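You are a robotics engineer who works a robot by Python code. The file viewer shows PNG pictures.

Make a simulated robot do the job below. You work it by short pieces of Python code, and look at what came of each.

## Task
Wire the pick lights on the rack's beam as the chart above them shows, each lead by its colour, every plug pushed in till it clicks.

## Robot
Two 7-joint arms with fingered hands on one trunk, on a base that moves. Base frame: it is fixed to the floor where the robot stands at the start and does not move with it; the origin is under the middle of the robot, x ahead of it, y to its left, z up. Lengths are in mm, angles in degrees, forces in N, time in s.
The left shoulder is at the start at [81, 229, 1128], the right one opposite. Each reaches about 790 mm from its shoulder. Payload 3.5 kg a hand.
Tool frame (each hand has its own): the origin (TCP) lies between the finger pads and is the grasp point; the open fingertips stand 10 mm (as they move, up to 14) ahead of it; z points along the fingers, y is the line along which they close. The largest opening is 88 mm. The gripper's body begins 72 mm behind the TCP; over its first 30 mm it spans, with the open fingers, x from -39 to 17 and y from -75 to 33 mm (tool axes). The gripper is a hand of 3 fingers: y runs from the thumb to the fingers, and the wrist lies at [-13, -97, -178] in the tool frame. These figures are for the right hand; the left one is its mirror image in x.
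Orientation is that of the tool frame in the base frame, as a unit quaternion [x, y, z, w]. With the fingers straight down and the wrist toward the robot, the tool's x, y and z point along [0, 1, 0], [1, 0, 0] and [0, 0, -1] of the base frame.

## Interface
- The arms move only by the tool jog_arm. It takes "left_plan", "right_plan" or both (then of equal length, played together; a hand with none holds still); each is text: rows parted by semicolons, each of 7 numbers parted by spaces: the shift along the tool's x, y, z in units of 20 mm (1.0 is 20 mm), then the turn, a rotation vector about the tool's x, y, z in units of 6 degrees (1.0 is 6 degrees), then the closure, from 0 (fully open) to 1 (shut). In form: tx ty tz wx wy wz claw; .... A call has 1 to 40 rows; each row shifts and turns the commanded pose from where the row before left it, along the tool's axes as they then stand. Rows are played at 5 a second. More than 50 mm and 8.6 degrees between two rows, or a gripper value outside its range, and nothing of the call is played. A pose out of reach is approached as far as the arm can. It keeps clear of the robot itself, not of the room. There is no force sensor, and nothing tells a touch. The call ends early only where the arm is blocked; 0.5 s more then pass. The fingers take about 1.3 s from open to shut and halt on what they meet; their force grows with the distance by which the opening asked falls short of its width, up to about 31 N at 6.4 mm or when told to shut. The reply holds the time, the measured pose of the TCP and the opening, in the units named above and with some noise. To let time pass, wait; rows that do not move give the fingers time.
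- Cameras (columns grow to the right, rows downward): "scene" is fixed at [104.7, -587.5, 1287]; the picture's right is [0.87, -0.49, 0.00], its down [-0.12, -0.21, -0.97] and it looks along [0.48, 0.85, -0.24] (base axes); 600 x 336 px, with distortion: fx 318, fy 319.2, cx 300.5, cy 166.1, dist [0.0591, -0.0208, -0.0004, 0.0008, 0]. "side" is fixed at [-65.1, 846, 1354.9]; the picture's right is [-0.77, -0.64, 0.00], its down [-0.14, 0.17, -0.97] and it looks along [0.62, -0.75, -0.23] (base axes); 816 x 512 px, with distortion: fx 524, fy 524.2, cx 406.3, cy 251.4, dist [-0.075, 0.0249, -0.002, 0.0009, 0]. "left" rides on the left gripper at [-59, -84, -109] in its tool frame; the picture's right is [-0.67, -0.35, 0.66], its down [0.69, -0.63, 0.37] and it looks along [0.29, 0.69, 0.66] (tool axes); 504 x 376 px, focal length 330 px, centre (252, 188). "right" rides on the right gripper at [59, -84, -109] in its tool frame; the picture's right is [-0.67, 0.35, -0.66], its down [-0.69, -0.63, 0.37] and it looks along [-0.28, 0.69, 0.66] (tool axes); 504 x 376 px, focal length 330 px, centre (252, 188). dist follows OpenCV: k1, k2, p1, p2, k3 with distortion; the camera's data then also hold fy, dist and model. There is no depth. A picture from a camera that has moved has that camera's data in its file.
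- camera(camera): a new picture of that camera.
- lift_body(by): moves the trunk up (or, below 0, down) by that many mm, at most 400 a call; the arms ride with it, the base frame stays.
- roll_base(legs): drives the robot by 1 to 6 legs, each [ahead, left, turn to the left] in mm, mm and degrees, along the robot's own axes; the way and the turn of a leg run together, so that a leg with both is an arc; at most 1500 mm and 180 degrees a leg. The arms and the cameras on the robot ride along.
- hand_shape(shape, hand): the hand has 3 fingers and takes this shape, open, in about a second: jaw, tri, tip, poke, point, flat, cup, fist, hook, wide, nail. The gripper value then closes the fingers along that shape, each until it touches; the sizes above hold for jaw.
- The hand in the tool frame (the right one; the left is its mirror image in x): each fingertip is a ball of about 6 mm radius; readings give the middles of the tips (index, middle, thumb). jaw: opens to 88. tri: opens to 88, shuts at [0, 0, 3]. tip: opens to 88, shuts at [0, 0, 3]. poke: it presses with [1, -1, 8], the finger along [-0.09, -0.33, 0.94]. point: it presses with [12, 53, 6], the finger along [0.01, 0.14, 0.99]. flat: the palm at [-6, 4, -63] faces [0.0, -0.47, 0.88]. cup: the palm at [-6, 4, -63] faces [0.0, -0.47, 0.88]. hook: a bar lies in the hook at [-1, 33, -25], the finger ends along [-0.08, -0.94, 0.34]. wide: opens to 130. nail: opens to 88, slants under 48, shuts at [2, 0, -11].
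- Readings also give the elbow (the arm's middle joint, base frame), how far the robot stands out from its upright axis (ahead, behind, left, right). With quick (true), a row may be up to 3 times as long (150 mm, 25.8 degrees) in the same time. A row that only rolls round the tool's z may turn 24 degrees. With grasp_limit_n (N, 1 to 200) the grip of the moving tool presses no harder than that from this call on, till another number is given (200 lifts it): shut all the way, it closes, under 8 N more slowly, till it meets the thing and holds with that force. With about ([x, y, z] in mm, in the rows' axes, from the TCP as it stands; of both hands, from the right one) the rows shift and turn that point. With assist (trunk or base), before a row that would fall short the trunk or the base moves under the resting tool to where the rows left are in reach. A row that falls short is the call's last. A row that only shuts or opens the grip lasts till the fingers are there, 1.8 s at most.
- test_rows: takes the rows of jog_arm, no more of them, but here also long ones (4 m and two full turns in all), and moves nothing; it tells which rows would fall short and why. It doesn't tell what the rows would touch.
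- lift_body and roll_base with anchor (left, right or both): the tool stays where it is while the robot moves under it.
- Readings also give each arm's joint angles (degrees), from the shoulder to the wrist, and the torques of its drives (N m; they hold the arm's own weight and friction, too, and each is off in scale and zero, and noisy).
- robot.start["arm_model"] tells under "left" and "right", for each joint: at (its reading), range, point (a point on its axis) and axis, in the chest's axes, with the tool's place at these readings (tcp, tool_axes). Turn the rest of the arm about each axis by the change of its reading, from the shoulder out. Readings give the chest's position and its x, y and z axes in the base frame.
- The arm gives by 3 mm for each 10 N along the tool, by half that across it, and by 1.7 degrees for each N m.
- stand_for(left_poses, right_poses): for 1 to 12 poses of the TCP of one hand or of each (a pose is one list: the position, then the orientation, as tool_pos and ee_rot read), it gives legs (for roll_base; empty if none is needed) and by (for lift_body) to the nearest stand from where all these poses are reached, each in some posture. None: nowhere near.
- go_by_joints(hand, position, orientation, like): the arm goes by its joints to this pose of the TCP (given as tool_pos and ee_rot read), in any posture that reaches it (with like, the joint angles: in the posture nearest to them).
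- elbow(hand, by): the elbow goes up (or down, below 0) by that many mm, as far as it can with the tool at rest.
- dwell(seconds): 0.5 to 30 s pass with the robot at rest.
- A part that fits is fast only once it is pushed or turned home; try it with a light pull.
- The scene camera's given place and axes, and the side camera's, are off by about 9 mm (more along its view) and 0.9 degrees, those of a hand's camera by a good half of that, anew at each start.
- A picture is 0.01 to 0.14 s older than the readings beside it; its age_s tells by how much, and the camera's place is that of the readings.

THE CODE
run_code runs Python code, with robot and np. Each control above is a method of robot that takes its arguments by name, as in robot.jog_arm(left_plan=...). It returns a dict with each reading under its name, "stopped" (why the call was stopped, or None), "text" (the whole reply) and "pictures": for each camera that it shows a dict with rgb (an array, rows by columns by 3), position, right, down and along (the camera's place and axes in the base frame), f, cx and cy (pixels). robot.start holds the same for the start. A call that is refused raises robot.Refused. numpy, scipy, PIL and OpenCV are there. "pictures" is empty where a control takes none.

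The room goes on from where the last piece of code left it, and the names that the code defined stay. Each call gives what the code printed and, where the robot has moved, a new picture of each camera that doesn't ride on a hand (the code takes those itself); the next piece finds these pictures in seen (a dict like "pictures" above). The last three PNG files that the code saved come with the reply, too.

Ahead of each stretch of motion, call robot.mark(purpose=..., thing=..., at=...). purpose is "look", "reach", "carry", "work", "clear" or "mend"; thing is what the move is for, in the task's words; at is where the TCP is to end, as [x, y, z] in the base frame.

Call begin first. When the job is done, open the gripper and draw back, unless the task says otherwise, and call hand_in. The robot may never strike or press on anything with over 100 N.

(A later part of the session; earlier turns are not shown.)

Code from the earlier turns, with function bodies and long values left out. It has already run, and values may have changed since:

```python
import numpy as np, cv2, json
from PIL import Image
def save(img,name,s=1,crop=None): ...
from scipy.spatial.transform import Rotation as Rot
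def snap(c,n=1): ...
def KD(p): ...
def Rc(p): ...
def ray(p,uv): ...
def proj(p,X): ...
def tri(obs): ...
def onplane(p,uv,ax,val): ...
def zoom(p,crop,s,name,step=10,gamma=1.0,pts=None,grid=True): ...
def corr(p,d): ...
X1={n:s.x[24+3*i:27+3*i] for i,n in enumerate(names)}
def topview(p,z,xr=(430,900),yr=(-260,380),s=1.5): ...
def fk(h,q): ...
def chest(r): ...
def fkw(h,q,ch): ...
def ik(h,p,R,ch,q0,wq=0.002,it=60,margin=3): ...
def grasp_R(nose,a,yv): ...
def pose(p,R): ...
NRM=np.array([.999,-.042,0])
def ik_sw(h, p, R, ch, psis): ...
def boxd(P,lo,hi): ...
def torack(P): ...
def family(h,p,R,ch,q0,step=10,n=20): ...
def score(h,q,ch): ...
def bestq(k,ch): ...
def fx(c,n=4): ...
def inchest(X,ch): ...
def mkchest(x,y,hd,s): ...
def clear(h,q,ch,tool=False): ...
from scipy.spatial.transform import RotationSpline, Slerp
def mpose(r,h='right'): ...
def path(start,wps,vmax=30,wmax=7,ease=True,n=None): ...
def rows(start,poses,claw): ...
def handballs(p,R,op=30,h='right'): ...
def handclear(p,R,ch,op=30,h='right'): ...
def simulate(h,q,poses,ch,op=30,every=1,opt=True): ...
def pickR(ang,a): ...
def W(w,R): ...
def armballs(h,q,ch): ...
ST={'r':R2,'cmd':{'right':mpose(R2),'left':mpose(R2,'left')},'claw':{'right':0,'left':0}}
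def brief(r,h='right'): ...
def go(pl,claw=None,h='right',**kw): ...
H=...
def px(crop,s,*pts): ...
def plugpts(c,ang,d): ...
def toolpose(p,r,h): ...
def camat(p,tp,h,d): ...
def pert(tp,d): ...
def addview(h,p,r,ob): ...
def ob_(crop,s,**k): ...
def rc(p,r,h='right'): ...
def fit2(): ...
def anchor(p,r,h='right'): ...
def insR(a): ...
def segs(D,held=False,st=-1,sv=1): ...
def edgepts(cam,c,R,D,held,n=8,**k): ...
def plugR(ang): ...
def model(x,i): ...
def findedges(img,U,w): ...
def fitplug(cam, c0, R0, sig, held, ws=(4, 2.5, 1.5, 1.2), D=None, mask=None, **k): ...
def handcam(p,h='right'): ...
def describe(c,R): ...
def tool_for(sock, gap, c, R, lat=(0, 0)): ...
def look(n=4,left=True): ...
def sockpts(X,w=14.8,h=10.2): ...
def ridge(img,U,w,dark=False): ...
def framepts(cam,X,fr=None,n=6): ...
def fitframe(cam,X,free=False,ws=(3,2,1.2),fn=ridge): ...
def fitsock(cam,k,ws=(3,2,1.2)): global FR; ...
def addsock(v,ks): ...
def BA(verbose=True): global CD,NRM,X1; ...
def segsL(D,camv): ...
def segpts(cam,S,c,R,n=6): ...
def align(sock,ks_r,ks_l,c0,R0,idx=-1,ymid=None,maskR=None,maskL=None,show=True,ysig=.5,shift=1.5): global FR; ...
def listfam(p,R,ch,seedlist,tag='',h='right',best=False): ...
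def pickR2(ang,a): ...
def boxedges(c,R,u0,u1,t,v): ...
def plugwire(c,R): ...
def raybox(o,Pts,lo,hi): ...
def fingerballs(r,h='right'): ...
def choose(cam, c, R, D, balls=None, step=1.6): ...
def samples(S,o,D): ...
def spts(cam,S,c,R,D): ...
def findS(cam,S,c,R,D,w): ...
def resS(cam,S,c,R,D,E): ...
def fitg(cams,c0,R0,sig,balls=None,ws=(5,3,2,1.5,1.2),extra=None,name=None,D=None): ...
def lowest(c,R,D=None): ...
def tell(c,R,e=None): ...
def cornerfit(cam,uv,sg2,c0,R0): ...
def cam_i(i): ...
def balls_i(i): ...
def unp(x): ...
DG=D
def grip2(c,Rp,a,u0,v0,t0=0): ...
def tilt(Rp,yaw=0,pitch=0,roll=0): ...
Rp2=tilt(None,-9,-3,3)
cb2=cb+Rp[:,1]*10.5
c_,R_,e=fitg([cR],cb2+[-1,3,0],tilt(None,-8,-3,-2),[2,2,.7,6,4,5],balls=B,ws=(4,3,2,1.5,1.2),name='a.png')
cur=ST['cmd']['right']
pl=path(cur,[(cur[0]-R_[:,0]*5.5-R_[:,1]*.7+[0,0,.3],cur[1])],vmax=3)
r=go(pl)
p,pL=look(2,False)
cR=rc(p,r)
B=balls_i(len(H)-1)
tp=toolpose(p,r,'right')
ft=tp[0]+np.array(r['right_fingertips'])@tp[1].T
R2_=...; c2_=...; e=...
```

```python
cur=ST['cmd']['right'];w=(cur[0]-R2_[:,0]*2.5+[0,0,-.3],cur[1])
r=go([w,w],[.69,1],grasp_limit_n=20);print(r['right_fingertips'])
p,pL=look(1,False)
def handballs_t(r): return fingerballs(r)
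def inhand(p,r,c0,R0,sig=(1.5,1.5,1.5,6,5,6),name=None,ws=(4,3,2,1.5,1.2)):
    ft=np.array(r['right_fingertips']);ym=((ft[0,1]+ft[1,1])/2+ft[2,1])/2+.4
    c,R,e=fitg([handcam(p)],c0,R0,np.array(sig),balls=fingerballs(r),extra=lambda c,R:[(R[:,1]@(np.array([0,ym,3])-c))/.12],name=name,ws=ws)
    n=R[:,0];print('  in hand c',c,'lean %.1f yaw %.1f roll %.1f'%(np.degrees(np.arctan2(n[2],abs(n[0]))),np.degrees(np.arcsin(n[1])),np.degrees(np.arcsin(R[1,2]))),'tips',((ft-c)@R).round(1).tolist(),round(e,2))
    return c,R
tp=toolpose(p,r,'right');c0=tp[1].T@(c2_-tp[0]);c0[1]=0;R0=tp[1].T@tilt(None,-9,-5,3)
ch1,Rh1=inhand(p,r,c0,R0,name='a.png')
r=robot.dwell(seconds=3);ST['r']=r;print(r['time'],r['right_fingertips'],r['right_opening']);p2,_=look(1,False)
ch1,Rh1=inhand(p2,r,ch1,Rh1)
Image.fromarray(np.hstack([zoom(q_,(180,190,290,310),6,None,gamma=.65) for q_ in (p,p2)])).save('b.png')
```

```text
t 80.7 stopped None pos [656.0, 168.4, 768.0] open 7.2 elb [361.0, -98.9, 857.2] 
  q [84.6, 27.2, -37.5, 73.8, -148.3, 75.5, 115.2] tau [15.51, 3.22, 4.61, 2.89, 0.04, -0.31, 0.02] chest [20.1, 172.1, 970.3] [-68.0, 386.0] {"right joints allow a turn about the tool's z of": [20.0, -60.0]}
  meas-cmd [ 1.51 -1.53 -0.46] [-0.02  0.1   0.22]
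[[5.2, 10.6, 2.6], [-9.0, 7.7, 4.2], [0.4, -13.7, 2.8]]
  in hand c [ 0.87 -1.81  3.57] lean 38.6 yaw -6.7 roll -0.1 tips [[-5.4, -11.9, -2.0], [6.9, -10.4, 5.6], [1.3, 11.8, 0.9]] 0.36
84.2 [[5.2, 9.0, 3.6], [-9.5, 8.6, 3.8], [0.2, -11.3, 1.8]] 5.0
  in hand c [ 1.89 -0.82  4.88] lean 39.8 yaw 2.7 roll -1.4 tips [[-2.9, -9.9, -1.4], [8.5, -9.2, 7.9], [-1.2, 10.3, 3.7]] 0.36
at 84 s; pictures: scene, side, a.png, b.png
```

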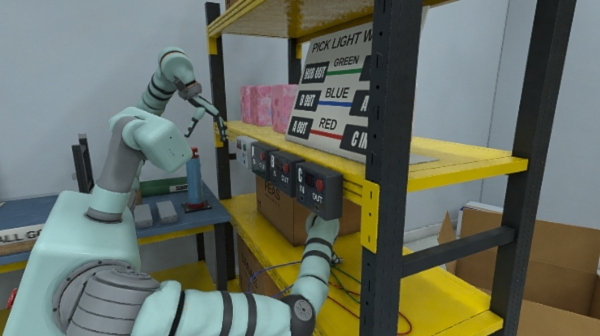

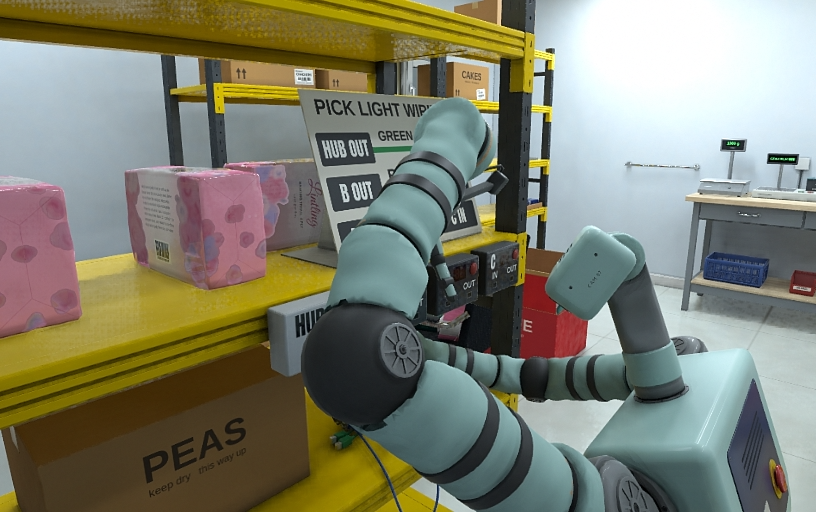

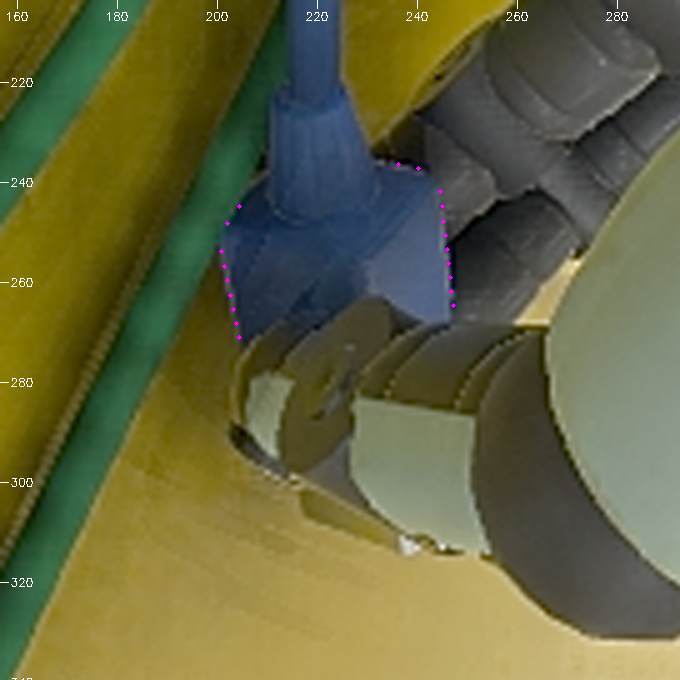

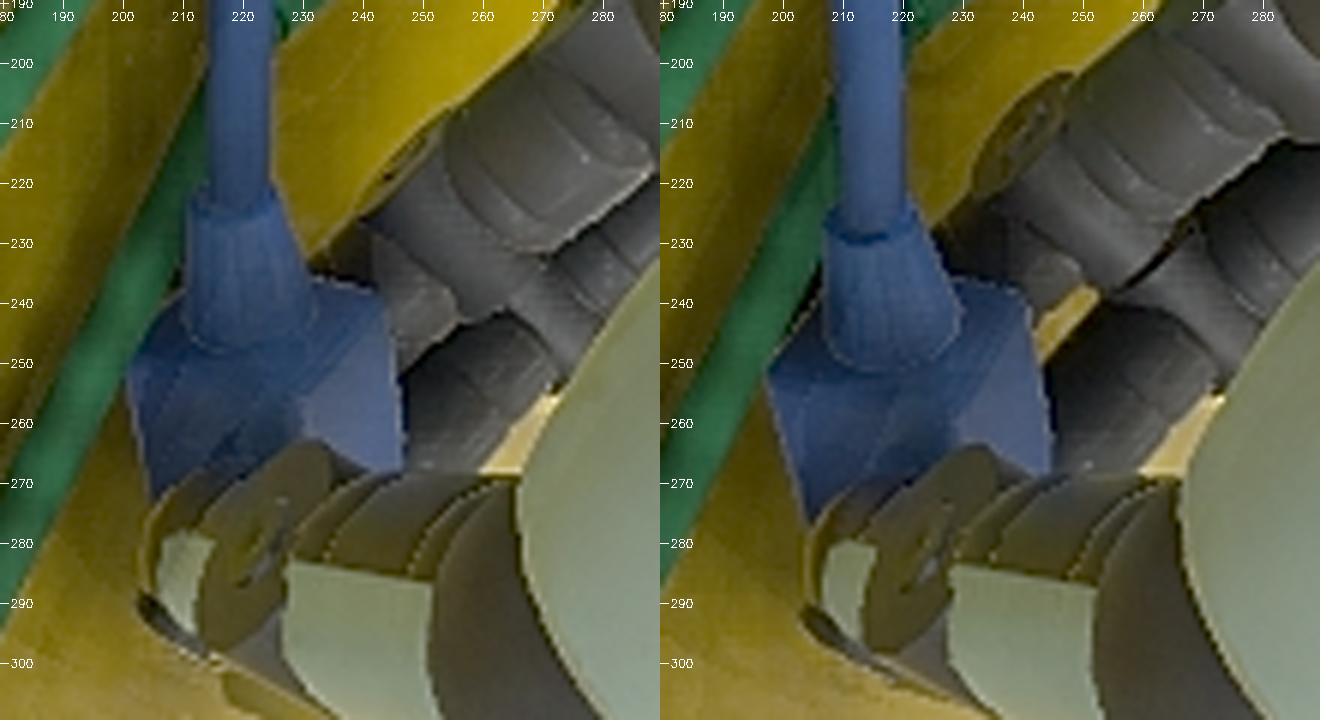

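```python
r=robot.dwell(seconds=2);ST['r']=r;print(r['time'],r['right_fingertips'],r['right_opening']);p3,_=look(1,False)
ch1,Rh1=inhand(p3,r,ch1,Rh1,name='a.png')
Image.fromarray(np.hstack([zoom(q_,(180,170,310,330),4,None,gamma=.65) for q_ in (p,p2,p3)])).save('b.png')
```

```text
86.2 [[5.2, 9.0, 3.6], [-9.5, 8.6, 3.8], [0.2, -11.3, 1.8]] 5.0
  in hand c [ 2.22 -0.81  4.65] lean 41.4 yaw 4.5 roll -2.1 tips [[-2.2, -10.0, -1.5], [8.9, -9.0, 8.1], [-1.2, 10.3, 3.8]] 0.3
at 86 s; pictures: scene, side, a.png, b.png
```

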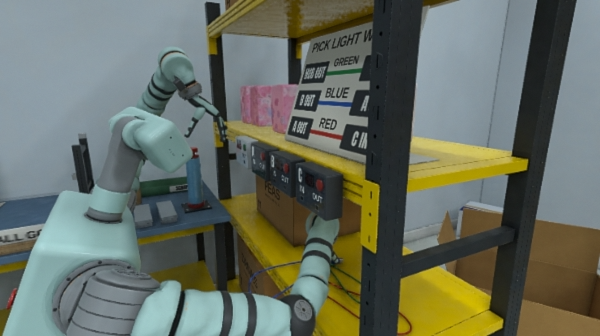

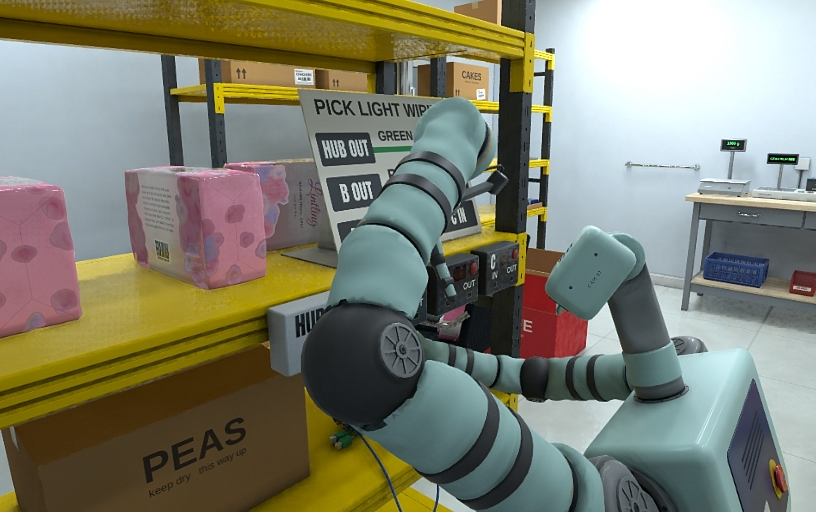

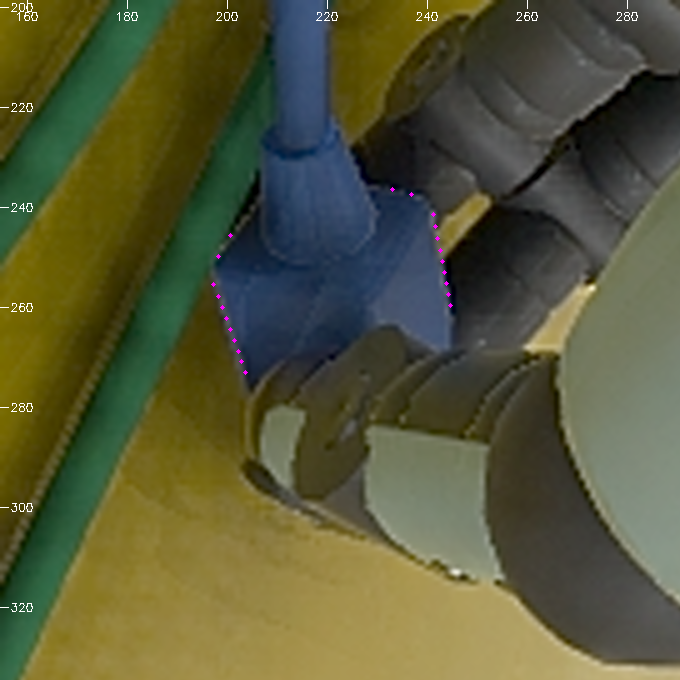

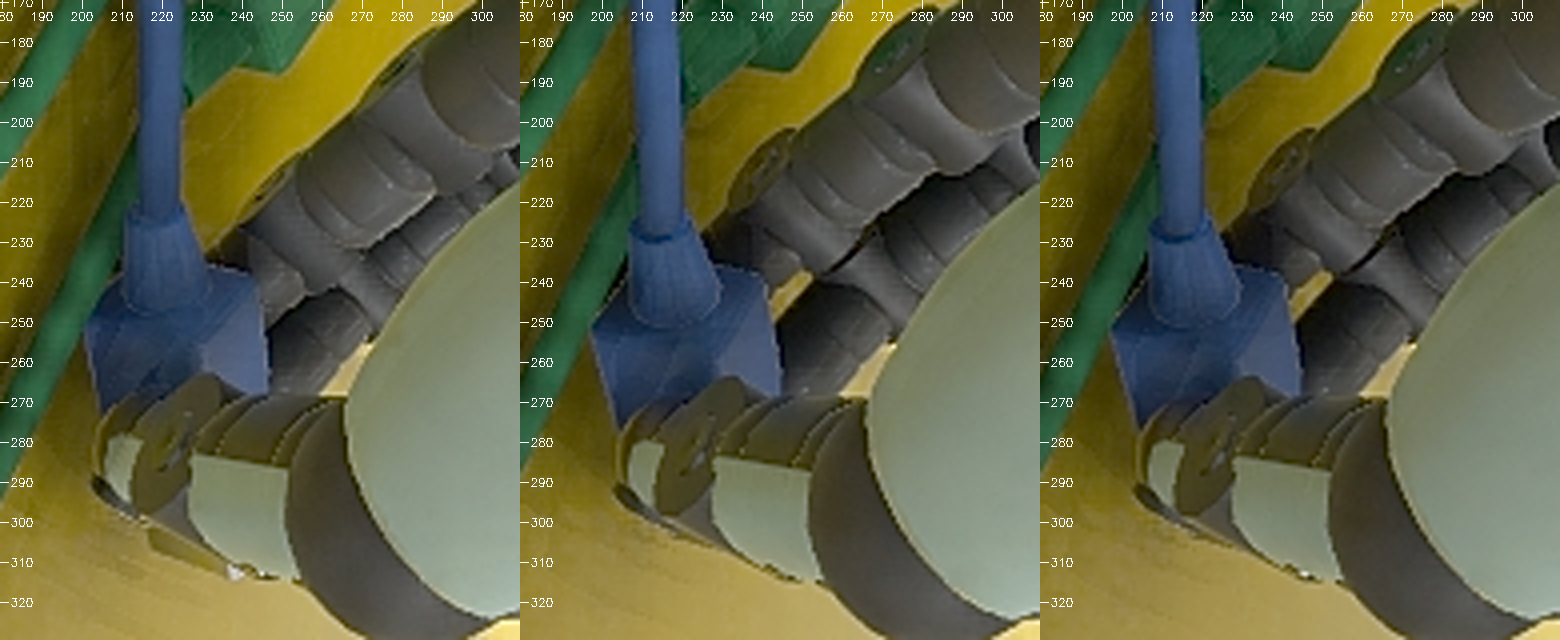

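```python
cur=ST['cmd']['right'];n_=tilt(None,-9,0,0)[:,0];w=(cur[0]-n_*4+[0,0,-2.0],cur[1])
r=go([cur,w],[.76,.76]);print(r['right_fingertips'])
p,pL=look(1,False);cR=rc(p,r);B=balls_i(len(H)-1)
tp=toolpose(p,r,'right');ft=tp[0]+np.array(r['right_fingertips'])@tp[1].T
c2_,R2_,e=fitg([cR],np.array([657,169.5,763.2]),tilt(None,-9,-5,0),[2,2,.4,6,4,5],balls=B,ws=(5,3,2,1.5,1.2),name='a.png');tell(c2_,R2_,e);print('tips in plug frame',(ft-c2_)@R2_)
zoom(p,(130,150,300,330),6,'b.png',gamma=.65)
```

```text
t 87.8 stopped None pos [650.7, 169.8, 765.8] open 21.7 elb [356.4, -102.2, 856.0] 
  q [84.8, 28.5, -39.4, 75.5, -147.4, 74.7, 117.4] tau [14.49, 3.17, 4.67, 2.41, 0.14, -0.25, -0.02] chest [20.5, 172.8, 970.7] [-68.0, 386.0] {"right joints allow a turn about the tool's z of": [20.0, -60.0]}
  meas-cmd [ 0.16 -0.76 -0.66] [ 0.13 -0.17  0.03]
[[5.4, 17.2, 3.0], [-10.3, 17.1, 2.6], [0.2, -16.8, 2.5]]
  c [655.01 166.58 762.96] yaw -11.2 pitch -6.3 roll 7.7 low 753.3 0.4218133984544938
tips in plug frame [[ -8.33 -19.76  -2.14]
 [  3.69 -19.3    7.96]
 [ -3.37  14.26  -1.15]]
at 88 s; pictures: scene, side, a.png, b.png
```

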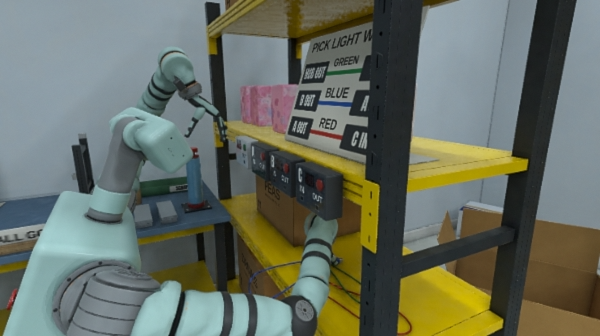

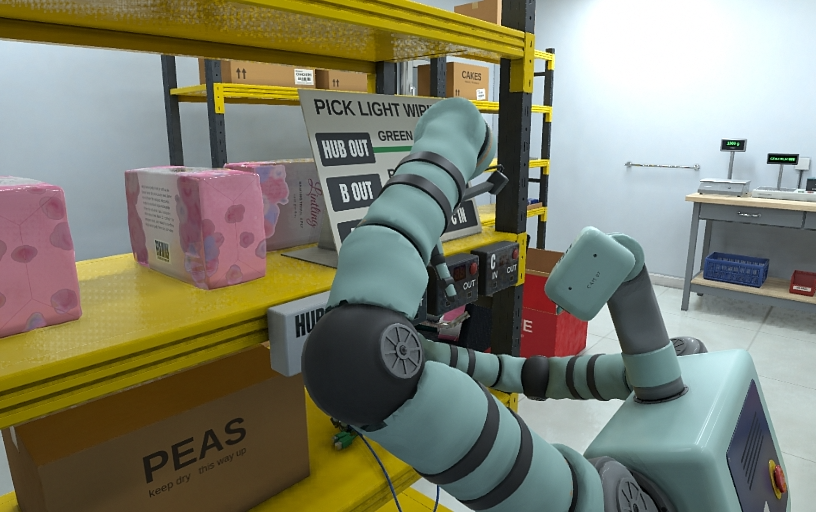

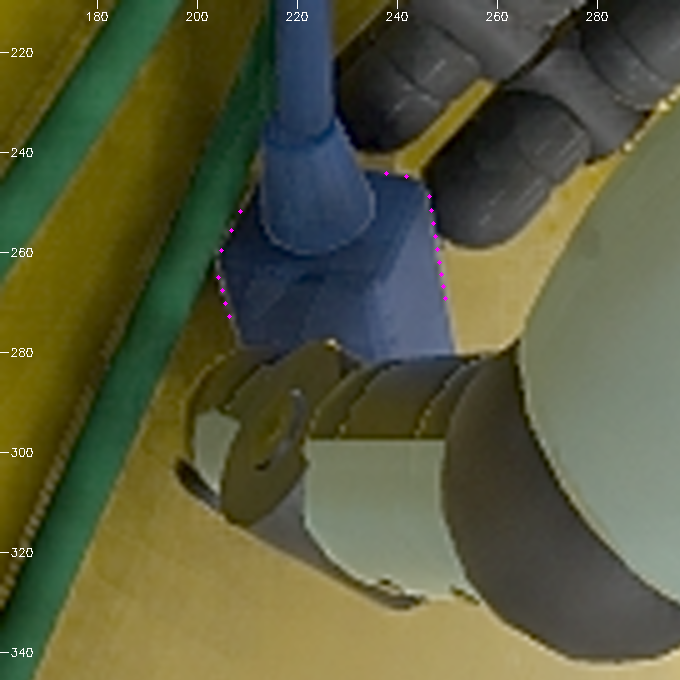

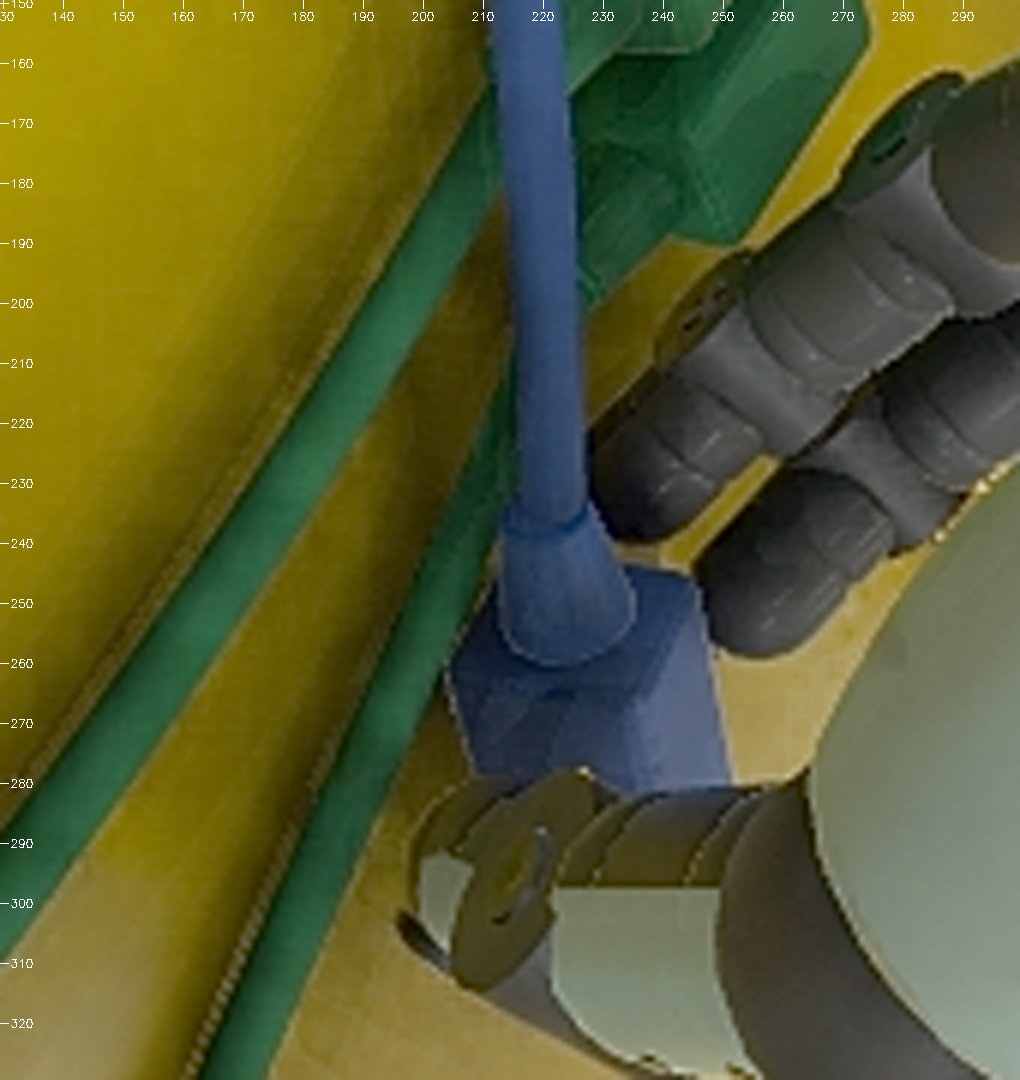

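```python
cur=ST['cmd']['right'];Rn=grip2(cb2,tilt(None,-10,-3,3.5),30,0,0)[1];pi_=np.array([5.4,12,3]);w=(cur[0]+cur[1]@pi_-Rn@pi_+[0,-1,0],Rn)
r=go([w,w],[.76,1],grasp_limit_n=15);print(r['right_fingertips'])
r=robot.dwell(seconds=1.5);ST['r']=r;print(r['time'],r['right_fingertips'],r['right_opening']);p,_=look(1,False)
tp=toolpose(p,r,'right');c0=tp[1].T@(c2_-tp[0]);c0[1]=-1;R0=tp[1].T@tilt(None,-10,-6,3.5)
ch1,Rh1=inhand(p,r,c0,R0,name='a.png')
zoom(p,(160,170,310,330),6,'b.png',gamma=.65)
```

```text
t 89.8 stopped None pos [650.5, 169.4, 766.0] open 9.5 elb [361.3, -95.4, 866.7] 
  q [87.2, 27.6, -39.3, 70.9, -144.4, 77.9, 116.2] tau [14.78, 3.95, 4.32, 2.58, 0.0, -0.22, 0.0] chest [20.2, 173.0, 970.7] [-68.0, 386.0] {"right joints allow a turn about the tool's z of": [30.0, -50.0]}
  meas-cmd [-0.3  -0.09 -0.28] [-0.11  0.01  0.22]
[[4.7, 9.1, 3.8], [-8.6, 9.0, 3.9], [-0.2, -15.5, 3.7]]
91.5 [[4.7, 9.1, 3.8], [-9.4, 8.9, 2.8], [0.1, -12.4, 2.4]] 6.4
  in hand c [-4.37 -1.16  7.04] lean 31.4 yaw 1.6 roll 1.1 tips [[-9.1, -10.6, -1.8], [2.4, -9.9, 6.4], [-6.5, 11.1, 1.4]] 0.27
at 92 s; pictures: scene, side, a.png, b.png
```

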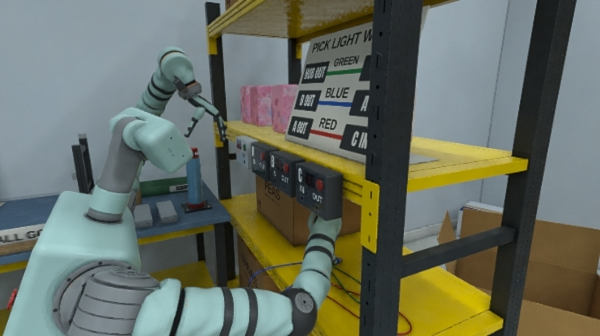

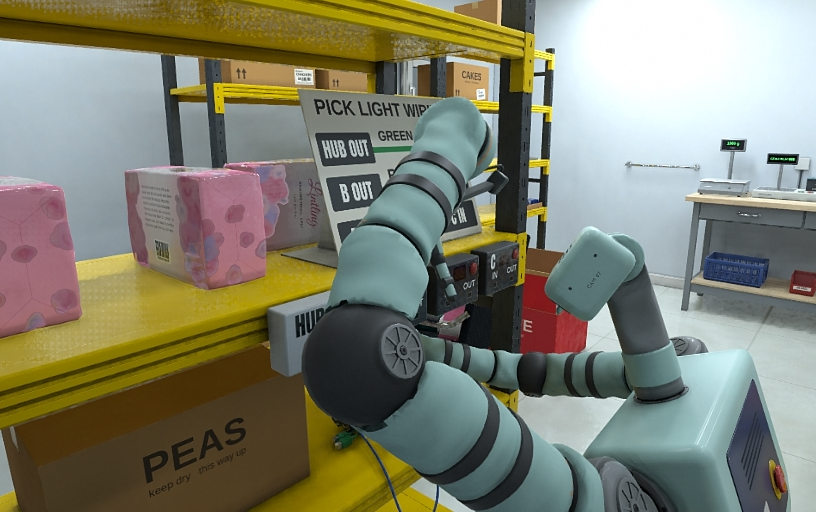

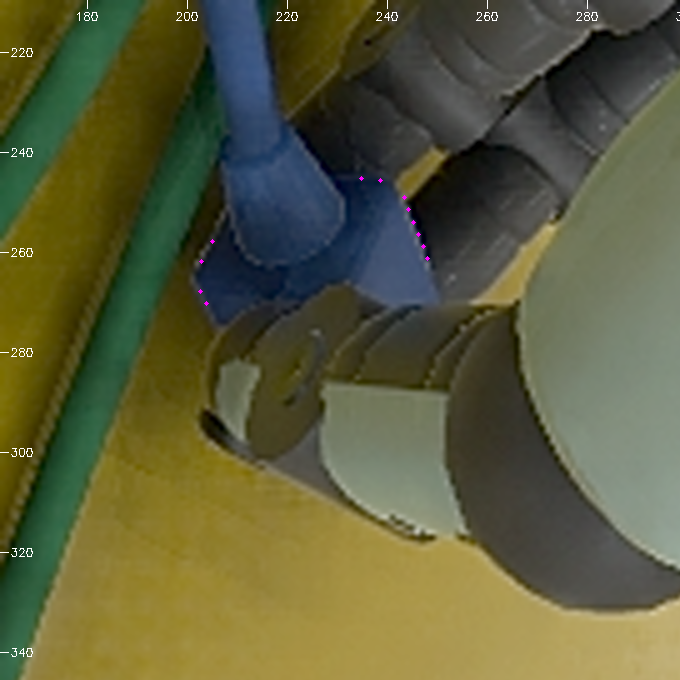

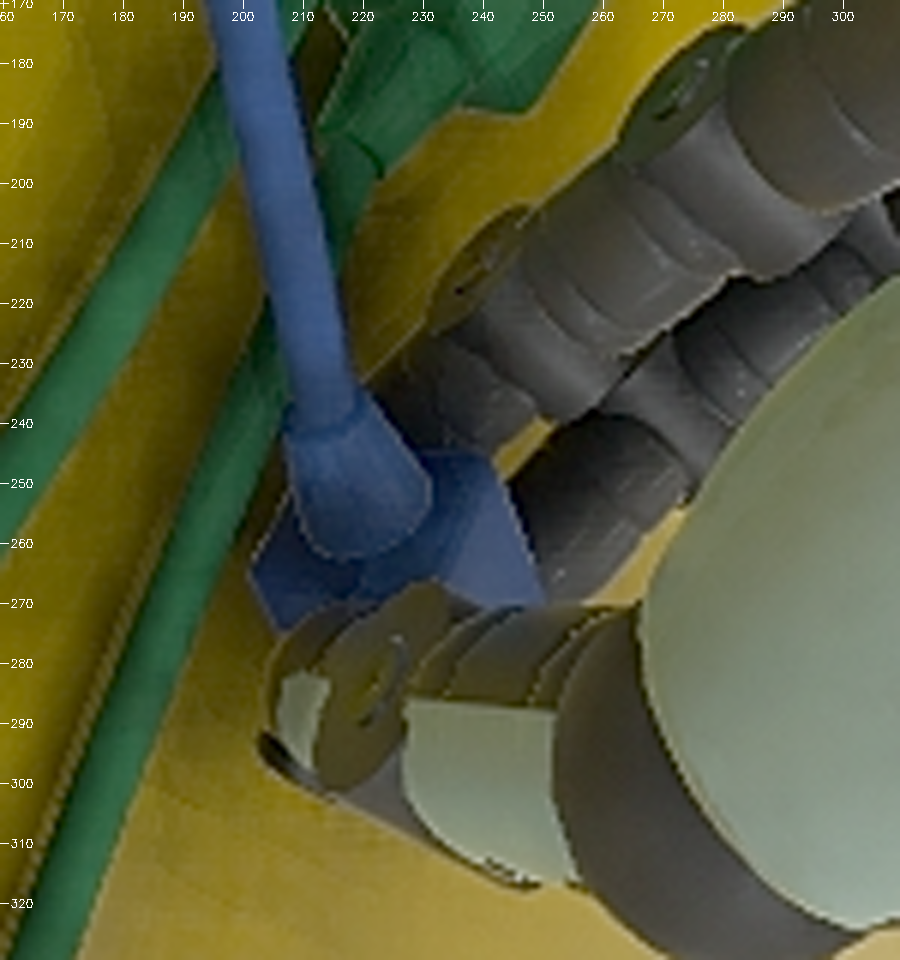

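```python
LEFT=np.cross([0,0,1],NRM);UP=np.array([0,0,1.])
def tool_for(sock,gap,c,R,lat=(0,0),thumb_up=True):
    # plug axis t is turned so that tool y points down (thumb up) or up
    sgn=np.sign(R[1,1])*(-1 if thumb_up else 1)
    Rw=np.array([NRM,UP*sgn,LEFT]).T
    if np.linalg.det(Rw)*np.linalg.det(R)<0: Rw[:,2]*=-1
    Rt=Rw@R.T;tip=c+R[:,0]*(DG[0]/2+DG[6])
    return X1[sock]-NRM*gap+LEFT*lat[0]+UP*lat[1]-Rt@tip,Rt
cur=ST['cmd']['right'];pre=tool_for('AI',22,ch1,Rh1,thumb_up=False);print(pre)
sl=Slerp([0,1],Rot.from_matrix([pickR2(5,32),pre[1]]))
pl=path(cur,[(cur[0]+[-6,2,40],cur[1]),(np.array([520,200,822.]),pickR2(5,32)),(np.array([415,240,890.]),sl(.4).as_matrix()),(np.array([385,270,1000.]),sl(.85).as_matrix()),pre],vmax=24,wmax=6)
q=simulate('right',r['right_joint angles'],pl+[tool_for('AI',-12,ch1,Rh1,thumb_up=False)],chest(r),every=2,opt=False)
print(len(pl),robot.test_rows(right_plan=rows(cur,pl+[tool_for('AI',-16,ch1,Rh1,thumb_up=False)],1))['text'])
```

```text
(array([ 385.82,  277.26, 1066.76]), array([[-0.83,  0.03,  0.56],
       [ 0.56, -0.02,  0.83],
       [ 0.03,  1.  ,  0.  ]]))
1 [650. 170. 779.] q [  88.   28.  -39.   71. -144.   79.  116.] e 0 elb [366. -95. 873.] post 58 | lower 12
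3 [629. 175. 812.] q [  89.   30.  -39.   78. -143.   82.  116.] e 0 elb [ 367. -107.  882.] units 47 | lower 45
5 [584. 185. 816.] q [  85.   33.  -39.   91. -144.   84.  119.] e 0 elb [ 358. -127.  867.] units 26 | lower 49
7 [538. 195. 819.] q [  82.   35.  -39.  102. -145.   85.  122.] e 0 elb [ 351. -140.  856.] units 22 | lower 53
9 [497. 207. 829.] q [  76.   35.  -35.  112. -146.   83.  127.] e 0 elb [ 337. -149.  832.] units 27 | lower 63
11 [458. 220. 850.] q [  69.   32.  -30.  122. -149.   79.  136.] e 0 elb [ 317. -148.  798.] units 47 | units 71
13 [426. 234. 875.] q [  64.   27.  -27.  129. -153.   75.  142.] e 0 elb [ 297. -136.  767.] units 71 | units 81
15 [409. 244. 901.] q [  58.   21.  -25.  133. -156.   70.  147.] e 0 elb [ 274. -116.  738.] units 91 | units 77
17 [397. 254. 929.] q [  54.   14.  -23.  135. -159.   63.  150.] e 0 elb [250. -88. 714.] units 107 | units 72
19 [389. 262. 960.] q [  50.    7.  -23.  136. -161.   56.  152.] e 0 elb [225. -53. 698.] trunk 112 | units 66
21 [385. 269. 995.] q [  48.   -2.  -23.  135. -163.   48.  154.] e 0 elb [204. -13. 691.] trunk 87 | units 48
23 [ 385.  275. 1040.] q [  48.  -13.  -22.  133. -164.   45.  153.] e 0 elb [188.  40. 700.] trunk 64 | units 39
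25 [ 386.  277. 1067.] q [  48.  -20.  -20.  131. -164.   44.  150.] e 0 elb [177.  74. 712.] trunk 52 | units 38
26 [ 420.  276. 1067.] q [  53.  -17.  -15.  126. -157.   41.  150.] e 0 elb [202.  64. 718.] trunk 68 | units 4
25 every row is in reach
right fingertips at the last pose, as now bent (base frame): [[421.0, 280.0, 1075.0], [433.0, 271.0, 1074.0], [424.0, 277.0, 1054.0]]
at 92 s; pictures: scene, side
```

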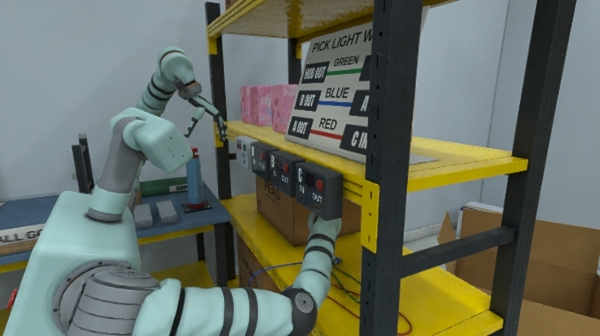

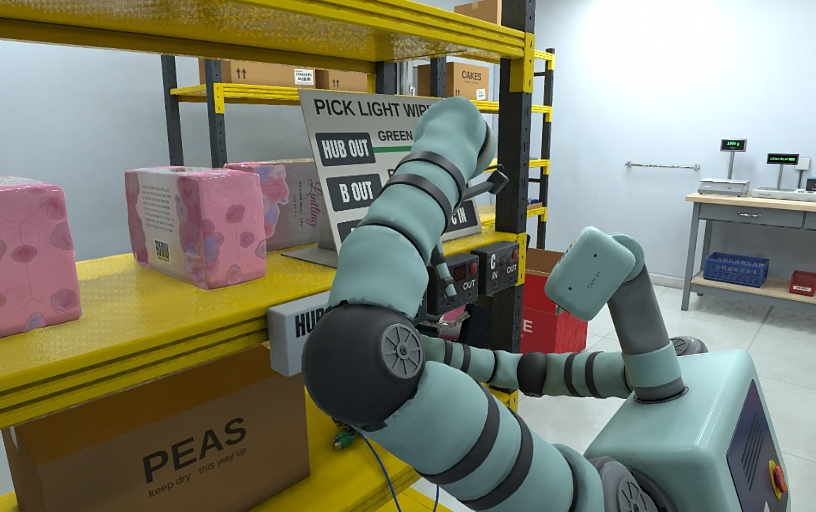

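```python
robot.mark(purpose='carry',thing='blue lead plug to A IN',at=list(map(float,X1['AI']-NRM*20)))
p_old=p
r=go(pl[:13],1);print(r['right_fingertips']);p,pL=look(1)
save(np.hstack([pL['rgb'],p['rgb']]),'a.png',1.5)
Image.fromarray(np.hstack([zoom(q_,(170,170,300,330),5,None,gamma=.65) for q_ in (p_old,p)])).save('b.png')
```

```text
t 94.6 stopped None pos [426.3, 231.7, 873.3] open 6.6 elb [293.5, -136.9, 767.0] 
  q [63.3, 27.2, -26.5, 129.6, -153.2, 75.8, 141.6] tau [11.04, 1.47, 3.92, 2.6, 0.05, -0.4, 0.08] chest [19.7, 172.7, 970.5] [-68.0, 386.0] {"right joints allow a turn about the tool's z of": [10.0, -260.0]}
  meas-cmd [ 0.13 -1.84 -1.75] [ 0.01 -0.28  0.44]
[[4.7, 9.1, 3.8], [-9.1, 8.6, 2.0], [0.1, -12.4, 2.4]]
at 95 s; pictures: scene, side, a.png, b.png
```

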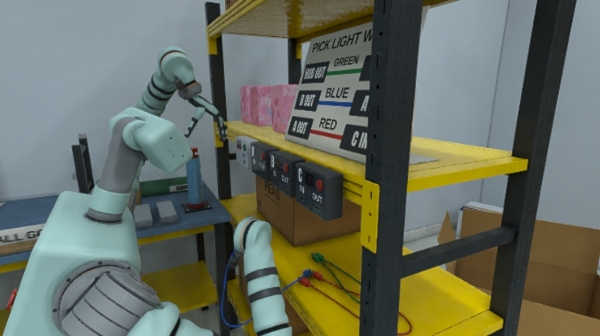

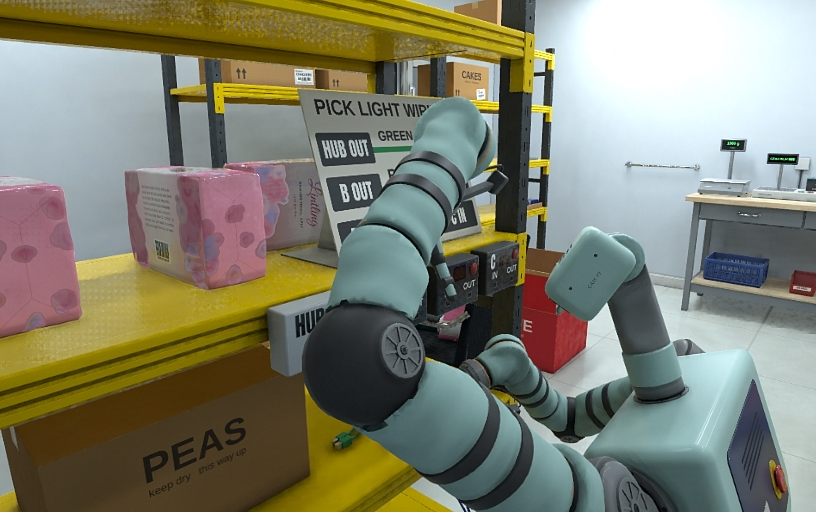

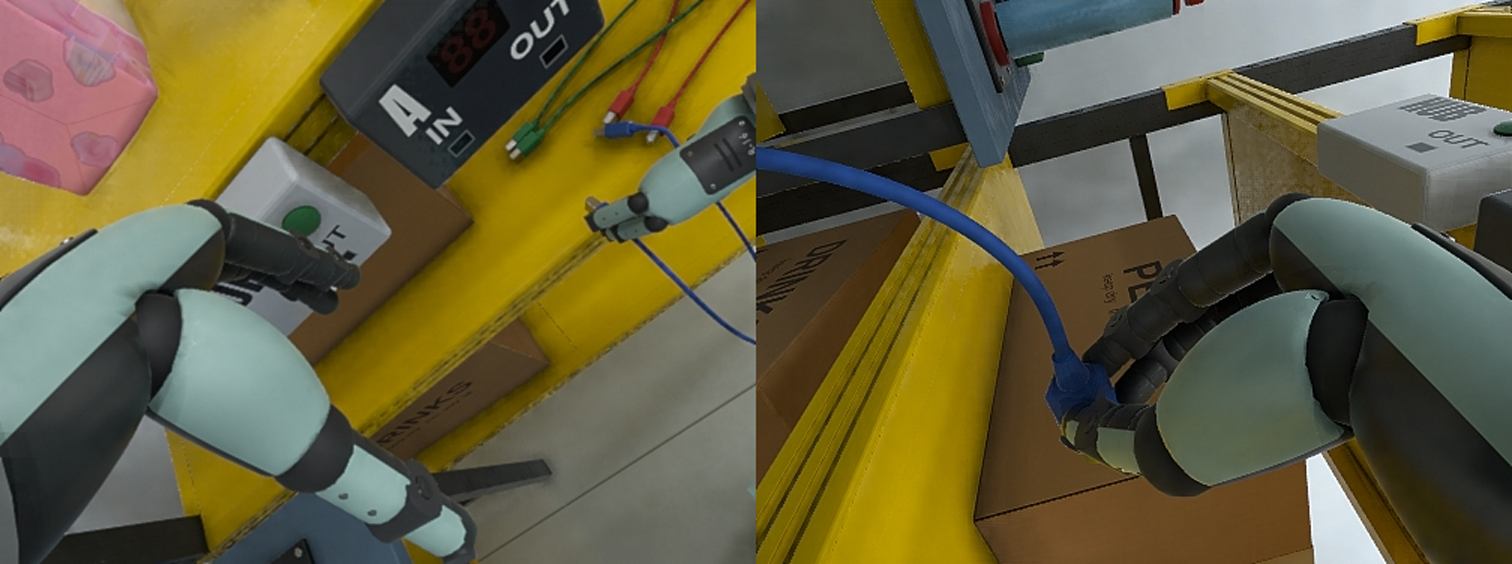

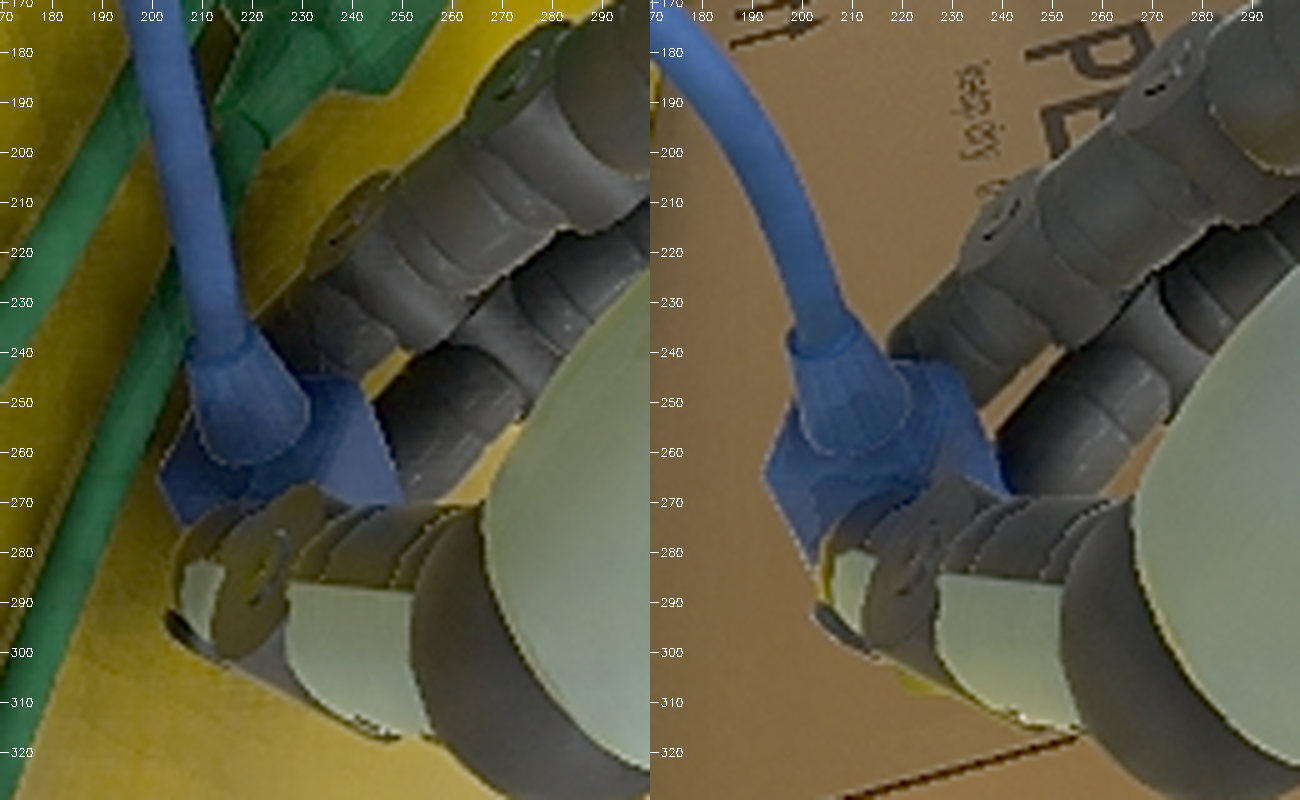

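```python
pa=p;r=robot.dwell(seconds=.6);ST['r']=r;print(r['time'],r['right_fingertips'],r['right_opening']);p,pL=look(1)
Image.fromarray(np.hstack([zoom(q_,(180,215,270,325),8,None,gamma=.65) for q_ in (pa,p)])).save('b.png')
zoom(pL,(325,50,465,190),8,'a.png',gamma=.65)
```

```text
95.5 [[4.7, 9.1, 3.8], [-9.1, 8.6, 2.0], [0.1, -12.4, 2.4]] 6.6
at 95 s; pictures: scene, side, b.png, a.png
```

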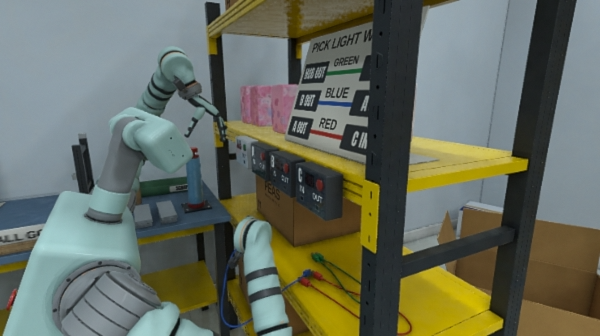

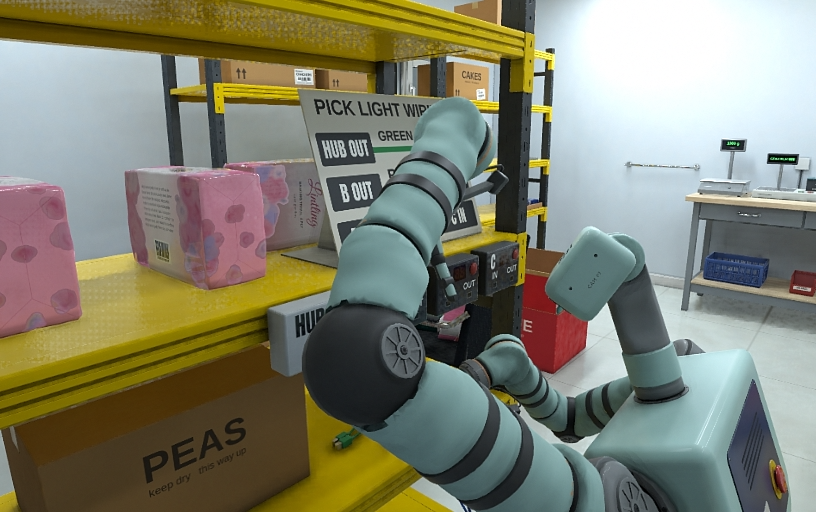

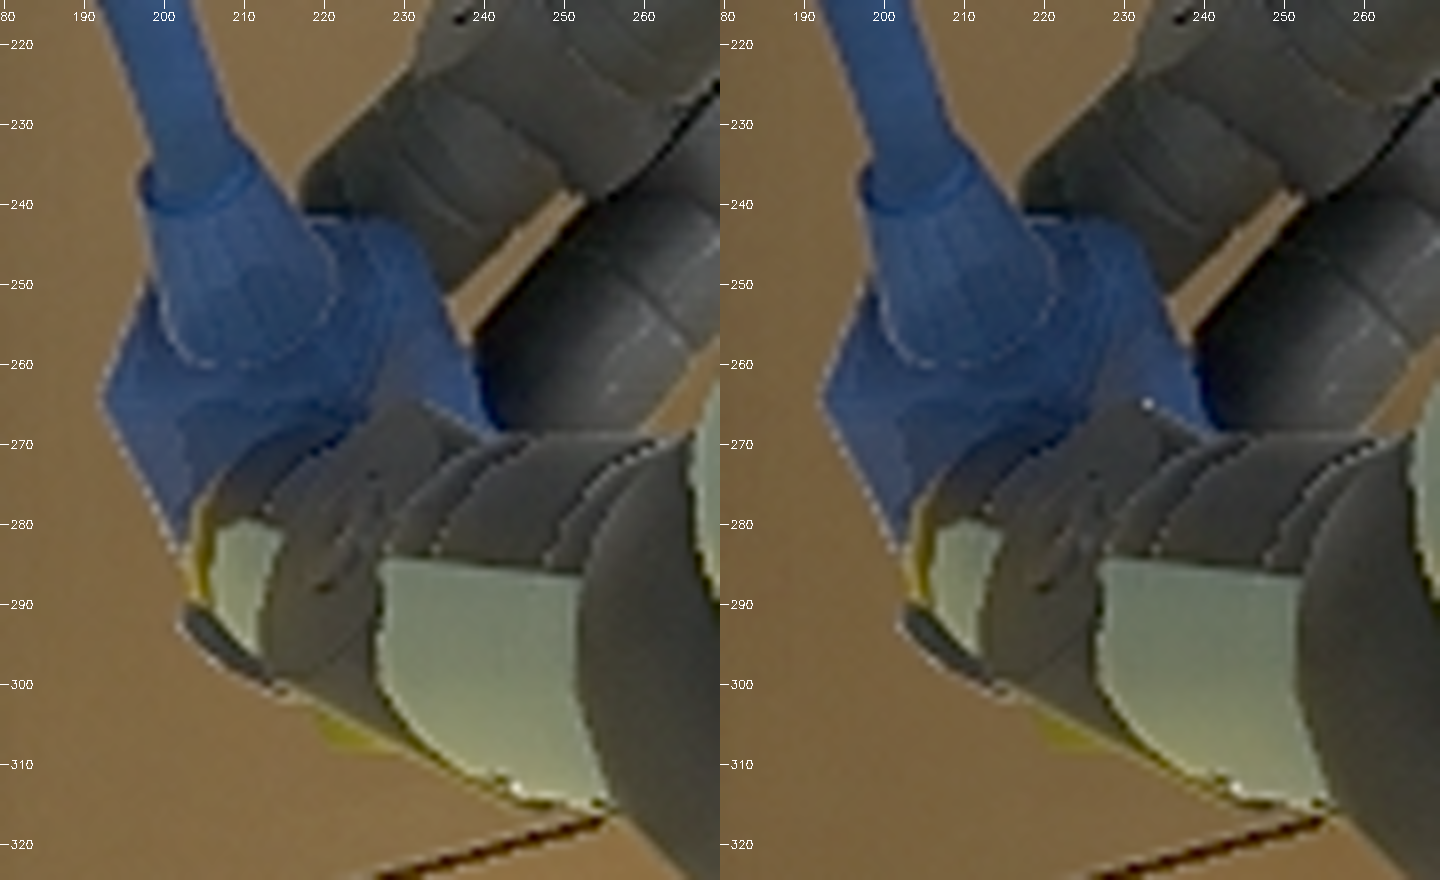

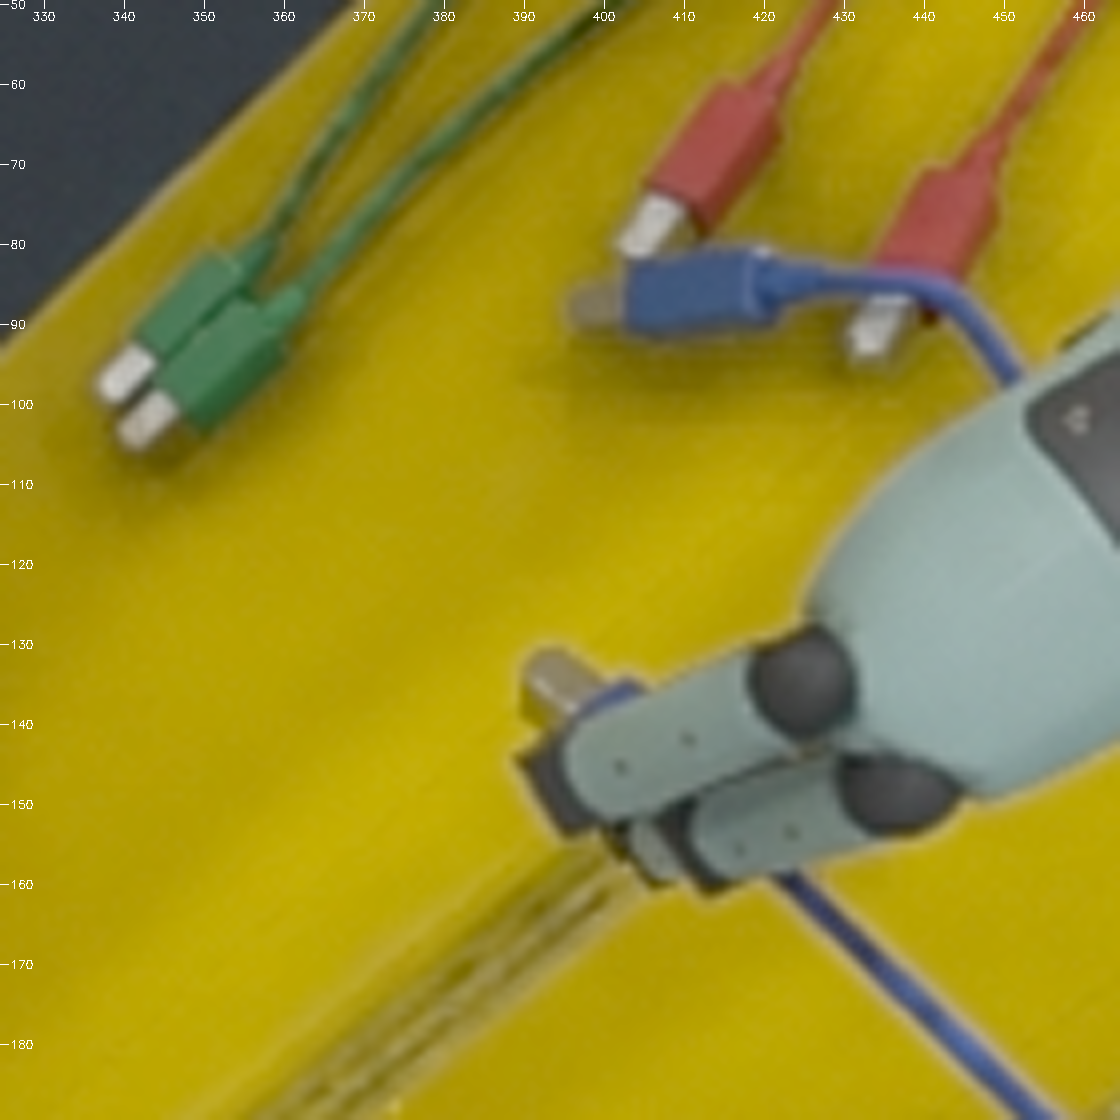

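```python
def shift(a,b,box):
    x0,y0,x1,y1=box;g=lambda q:cv2.GaussianBlur(q['rgb'].astype(np.float32)@np.float32([.6,.4,-.5]),(0,0),.8)
    W_=np.float32([[1,0,x0],[0,1,y0]]);cc,W_=cv2.findTransformECC(g(a)[y0:y1,x0:x1].copy(),g(b),W_,cv2.MOTION_TRANSLATION,(3,60,1e-6),None,1);return (W_[:,2]-[x0,y0]).round(2)
print('plug',shift(pa,p,(186,228,215,278)),'thumb',shift(pa,p,(205,274,250,300)),'index',shift(pa,p,(228,200,260,235)))
def fit2cam(idx,c0,R0,sig=(3,3,3,8,8,8),ws=(5,3,2,1.5,1.2),name='a.png'):
    p,r,pL=H[idx];tp=toolpose(p,r,'right');B=fingerballs(r);B[:,:3]=B[:,:3]@tp[1].T+tp[0]
    ft=np.array(r['right_fingertips']);pm=tp[0]+tp[1]@np.array([0,((ft[0,1]+ft[1,1])/2+ft[2,1])/2+.4,3])
    c,R,e=fitg([rc(p,r),rc(pL,r,'left')],tp[0]+tp[1]@c0,tp[1]@R0,np.array(sig),balls=B,extra=lambda c,R:[(R[:,1]@(pm-c))/.4],name=name,ws=ws)
    c,R=tp[1].T@(c-tp[0]),tp[1].T@R;n=R[:,0]
    print('  in hand c',c,'lean %.1f yaw %.1f roll %.1f'%(np.degrees(np.arctan2(n[2],abs(n[0]))),np.degrees(np.arcsin(n[1])),np.degrees(np.arcsin(R[1,2]))),'tips',((ft-c)@R).round(1).tolist(),round(e,2));return c,R
ch2_,Rh2=fit2cam(-1,ch1-Rh1[:,2]*4,Rh1)
```

```text
plug [-0.01 -0.04] thumb [0.03 0.06] index [ 0.03 -0.01]
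  in hand c [-1.21 -1.57 10.25] lean 30.7 yaw 0.3 roll 9.3 tips [[-8.3, -10.2, 4.2], [2.6, -8.2, 12.6], [-5.2, 11.6, 4.3]] 0.29
at 95 s; pictures: a.png
```

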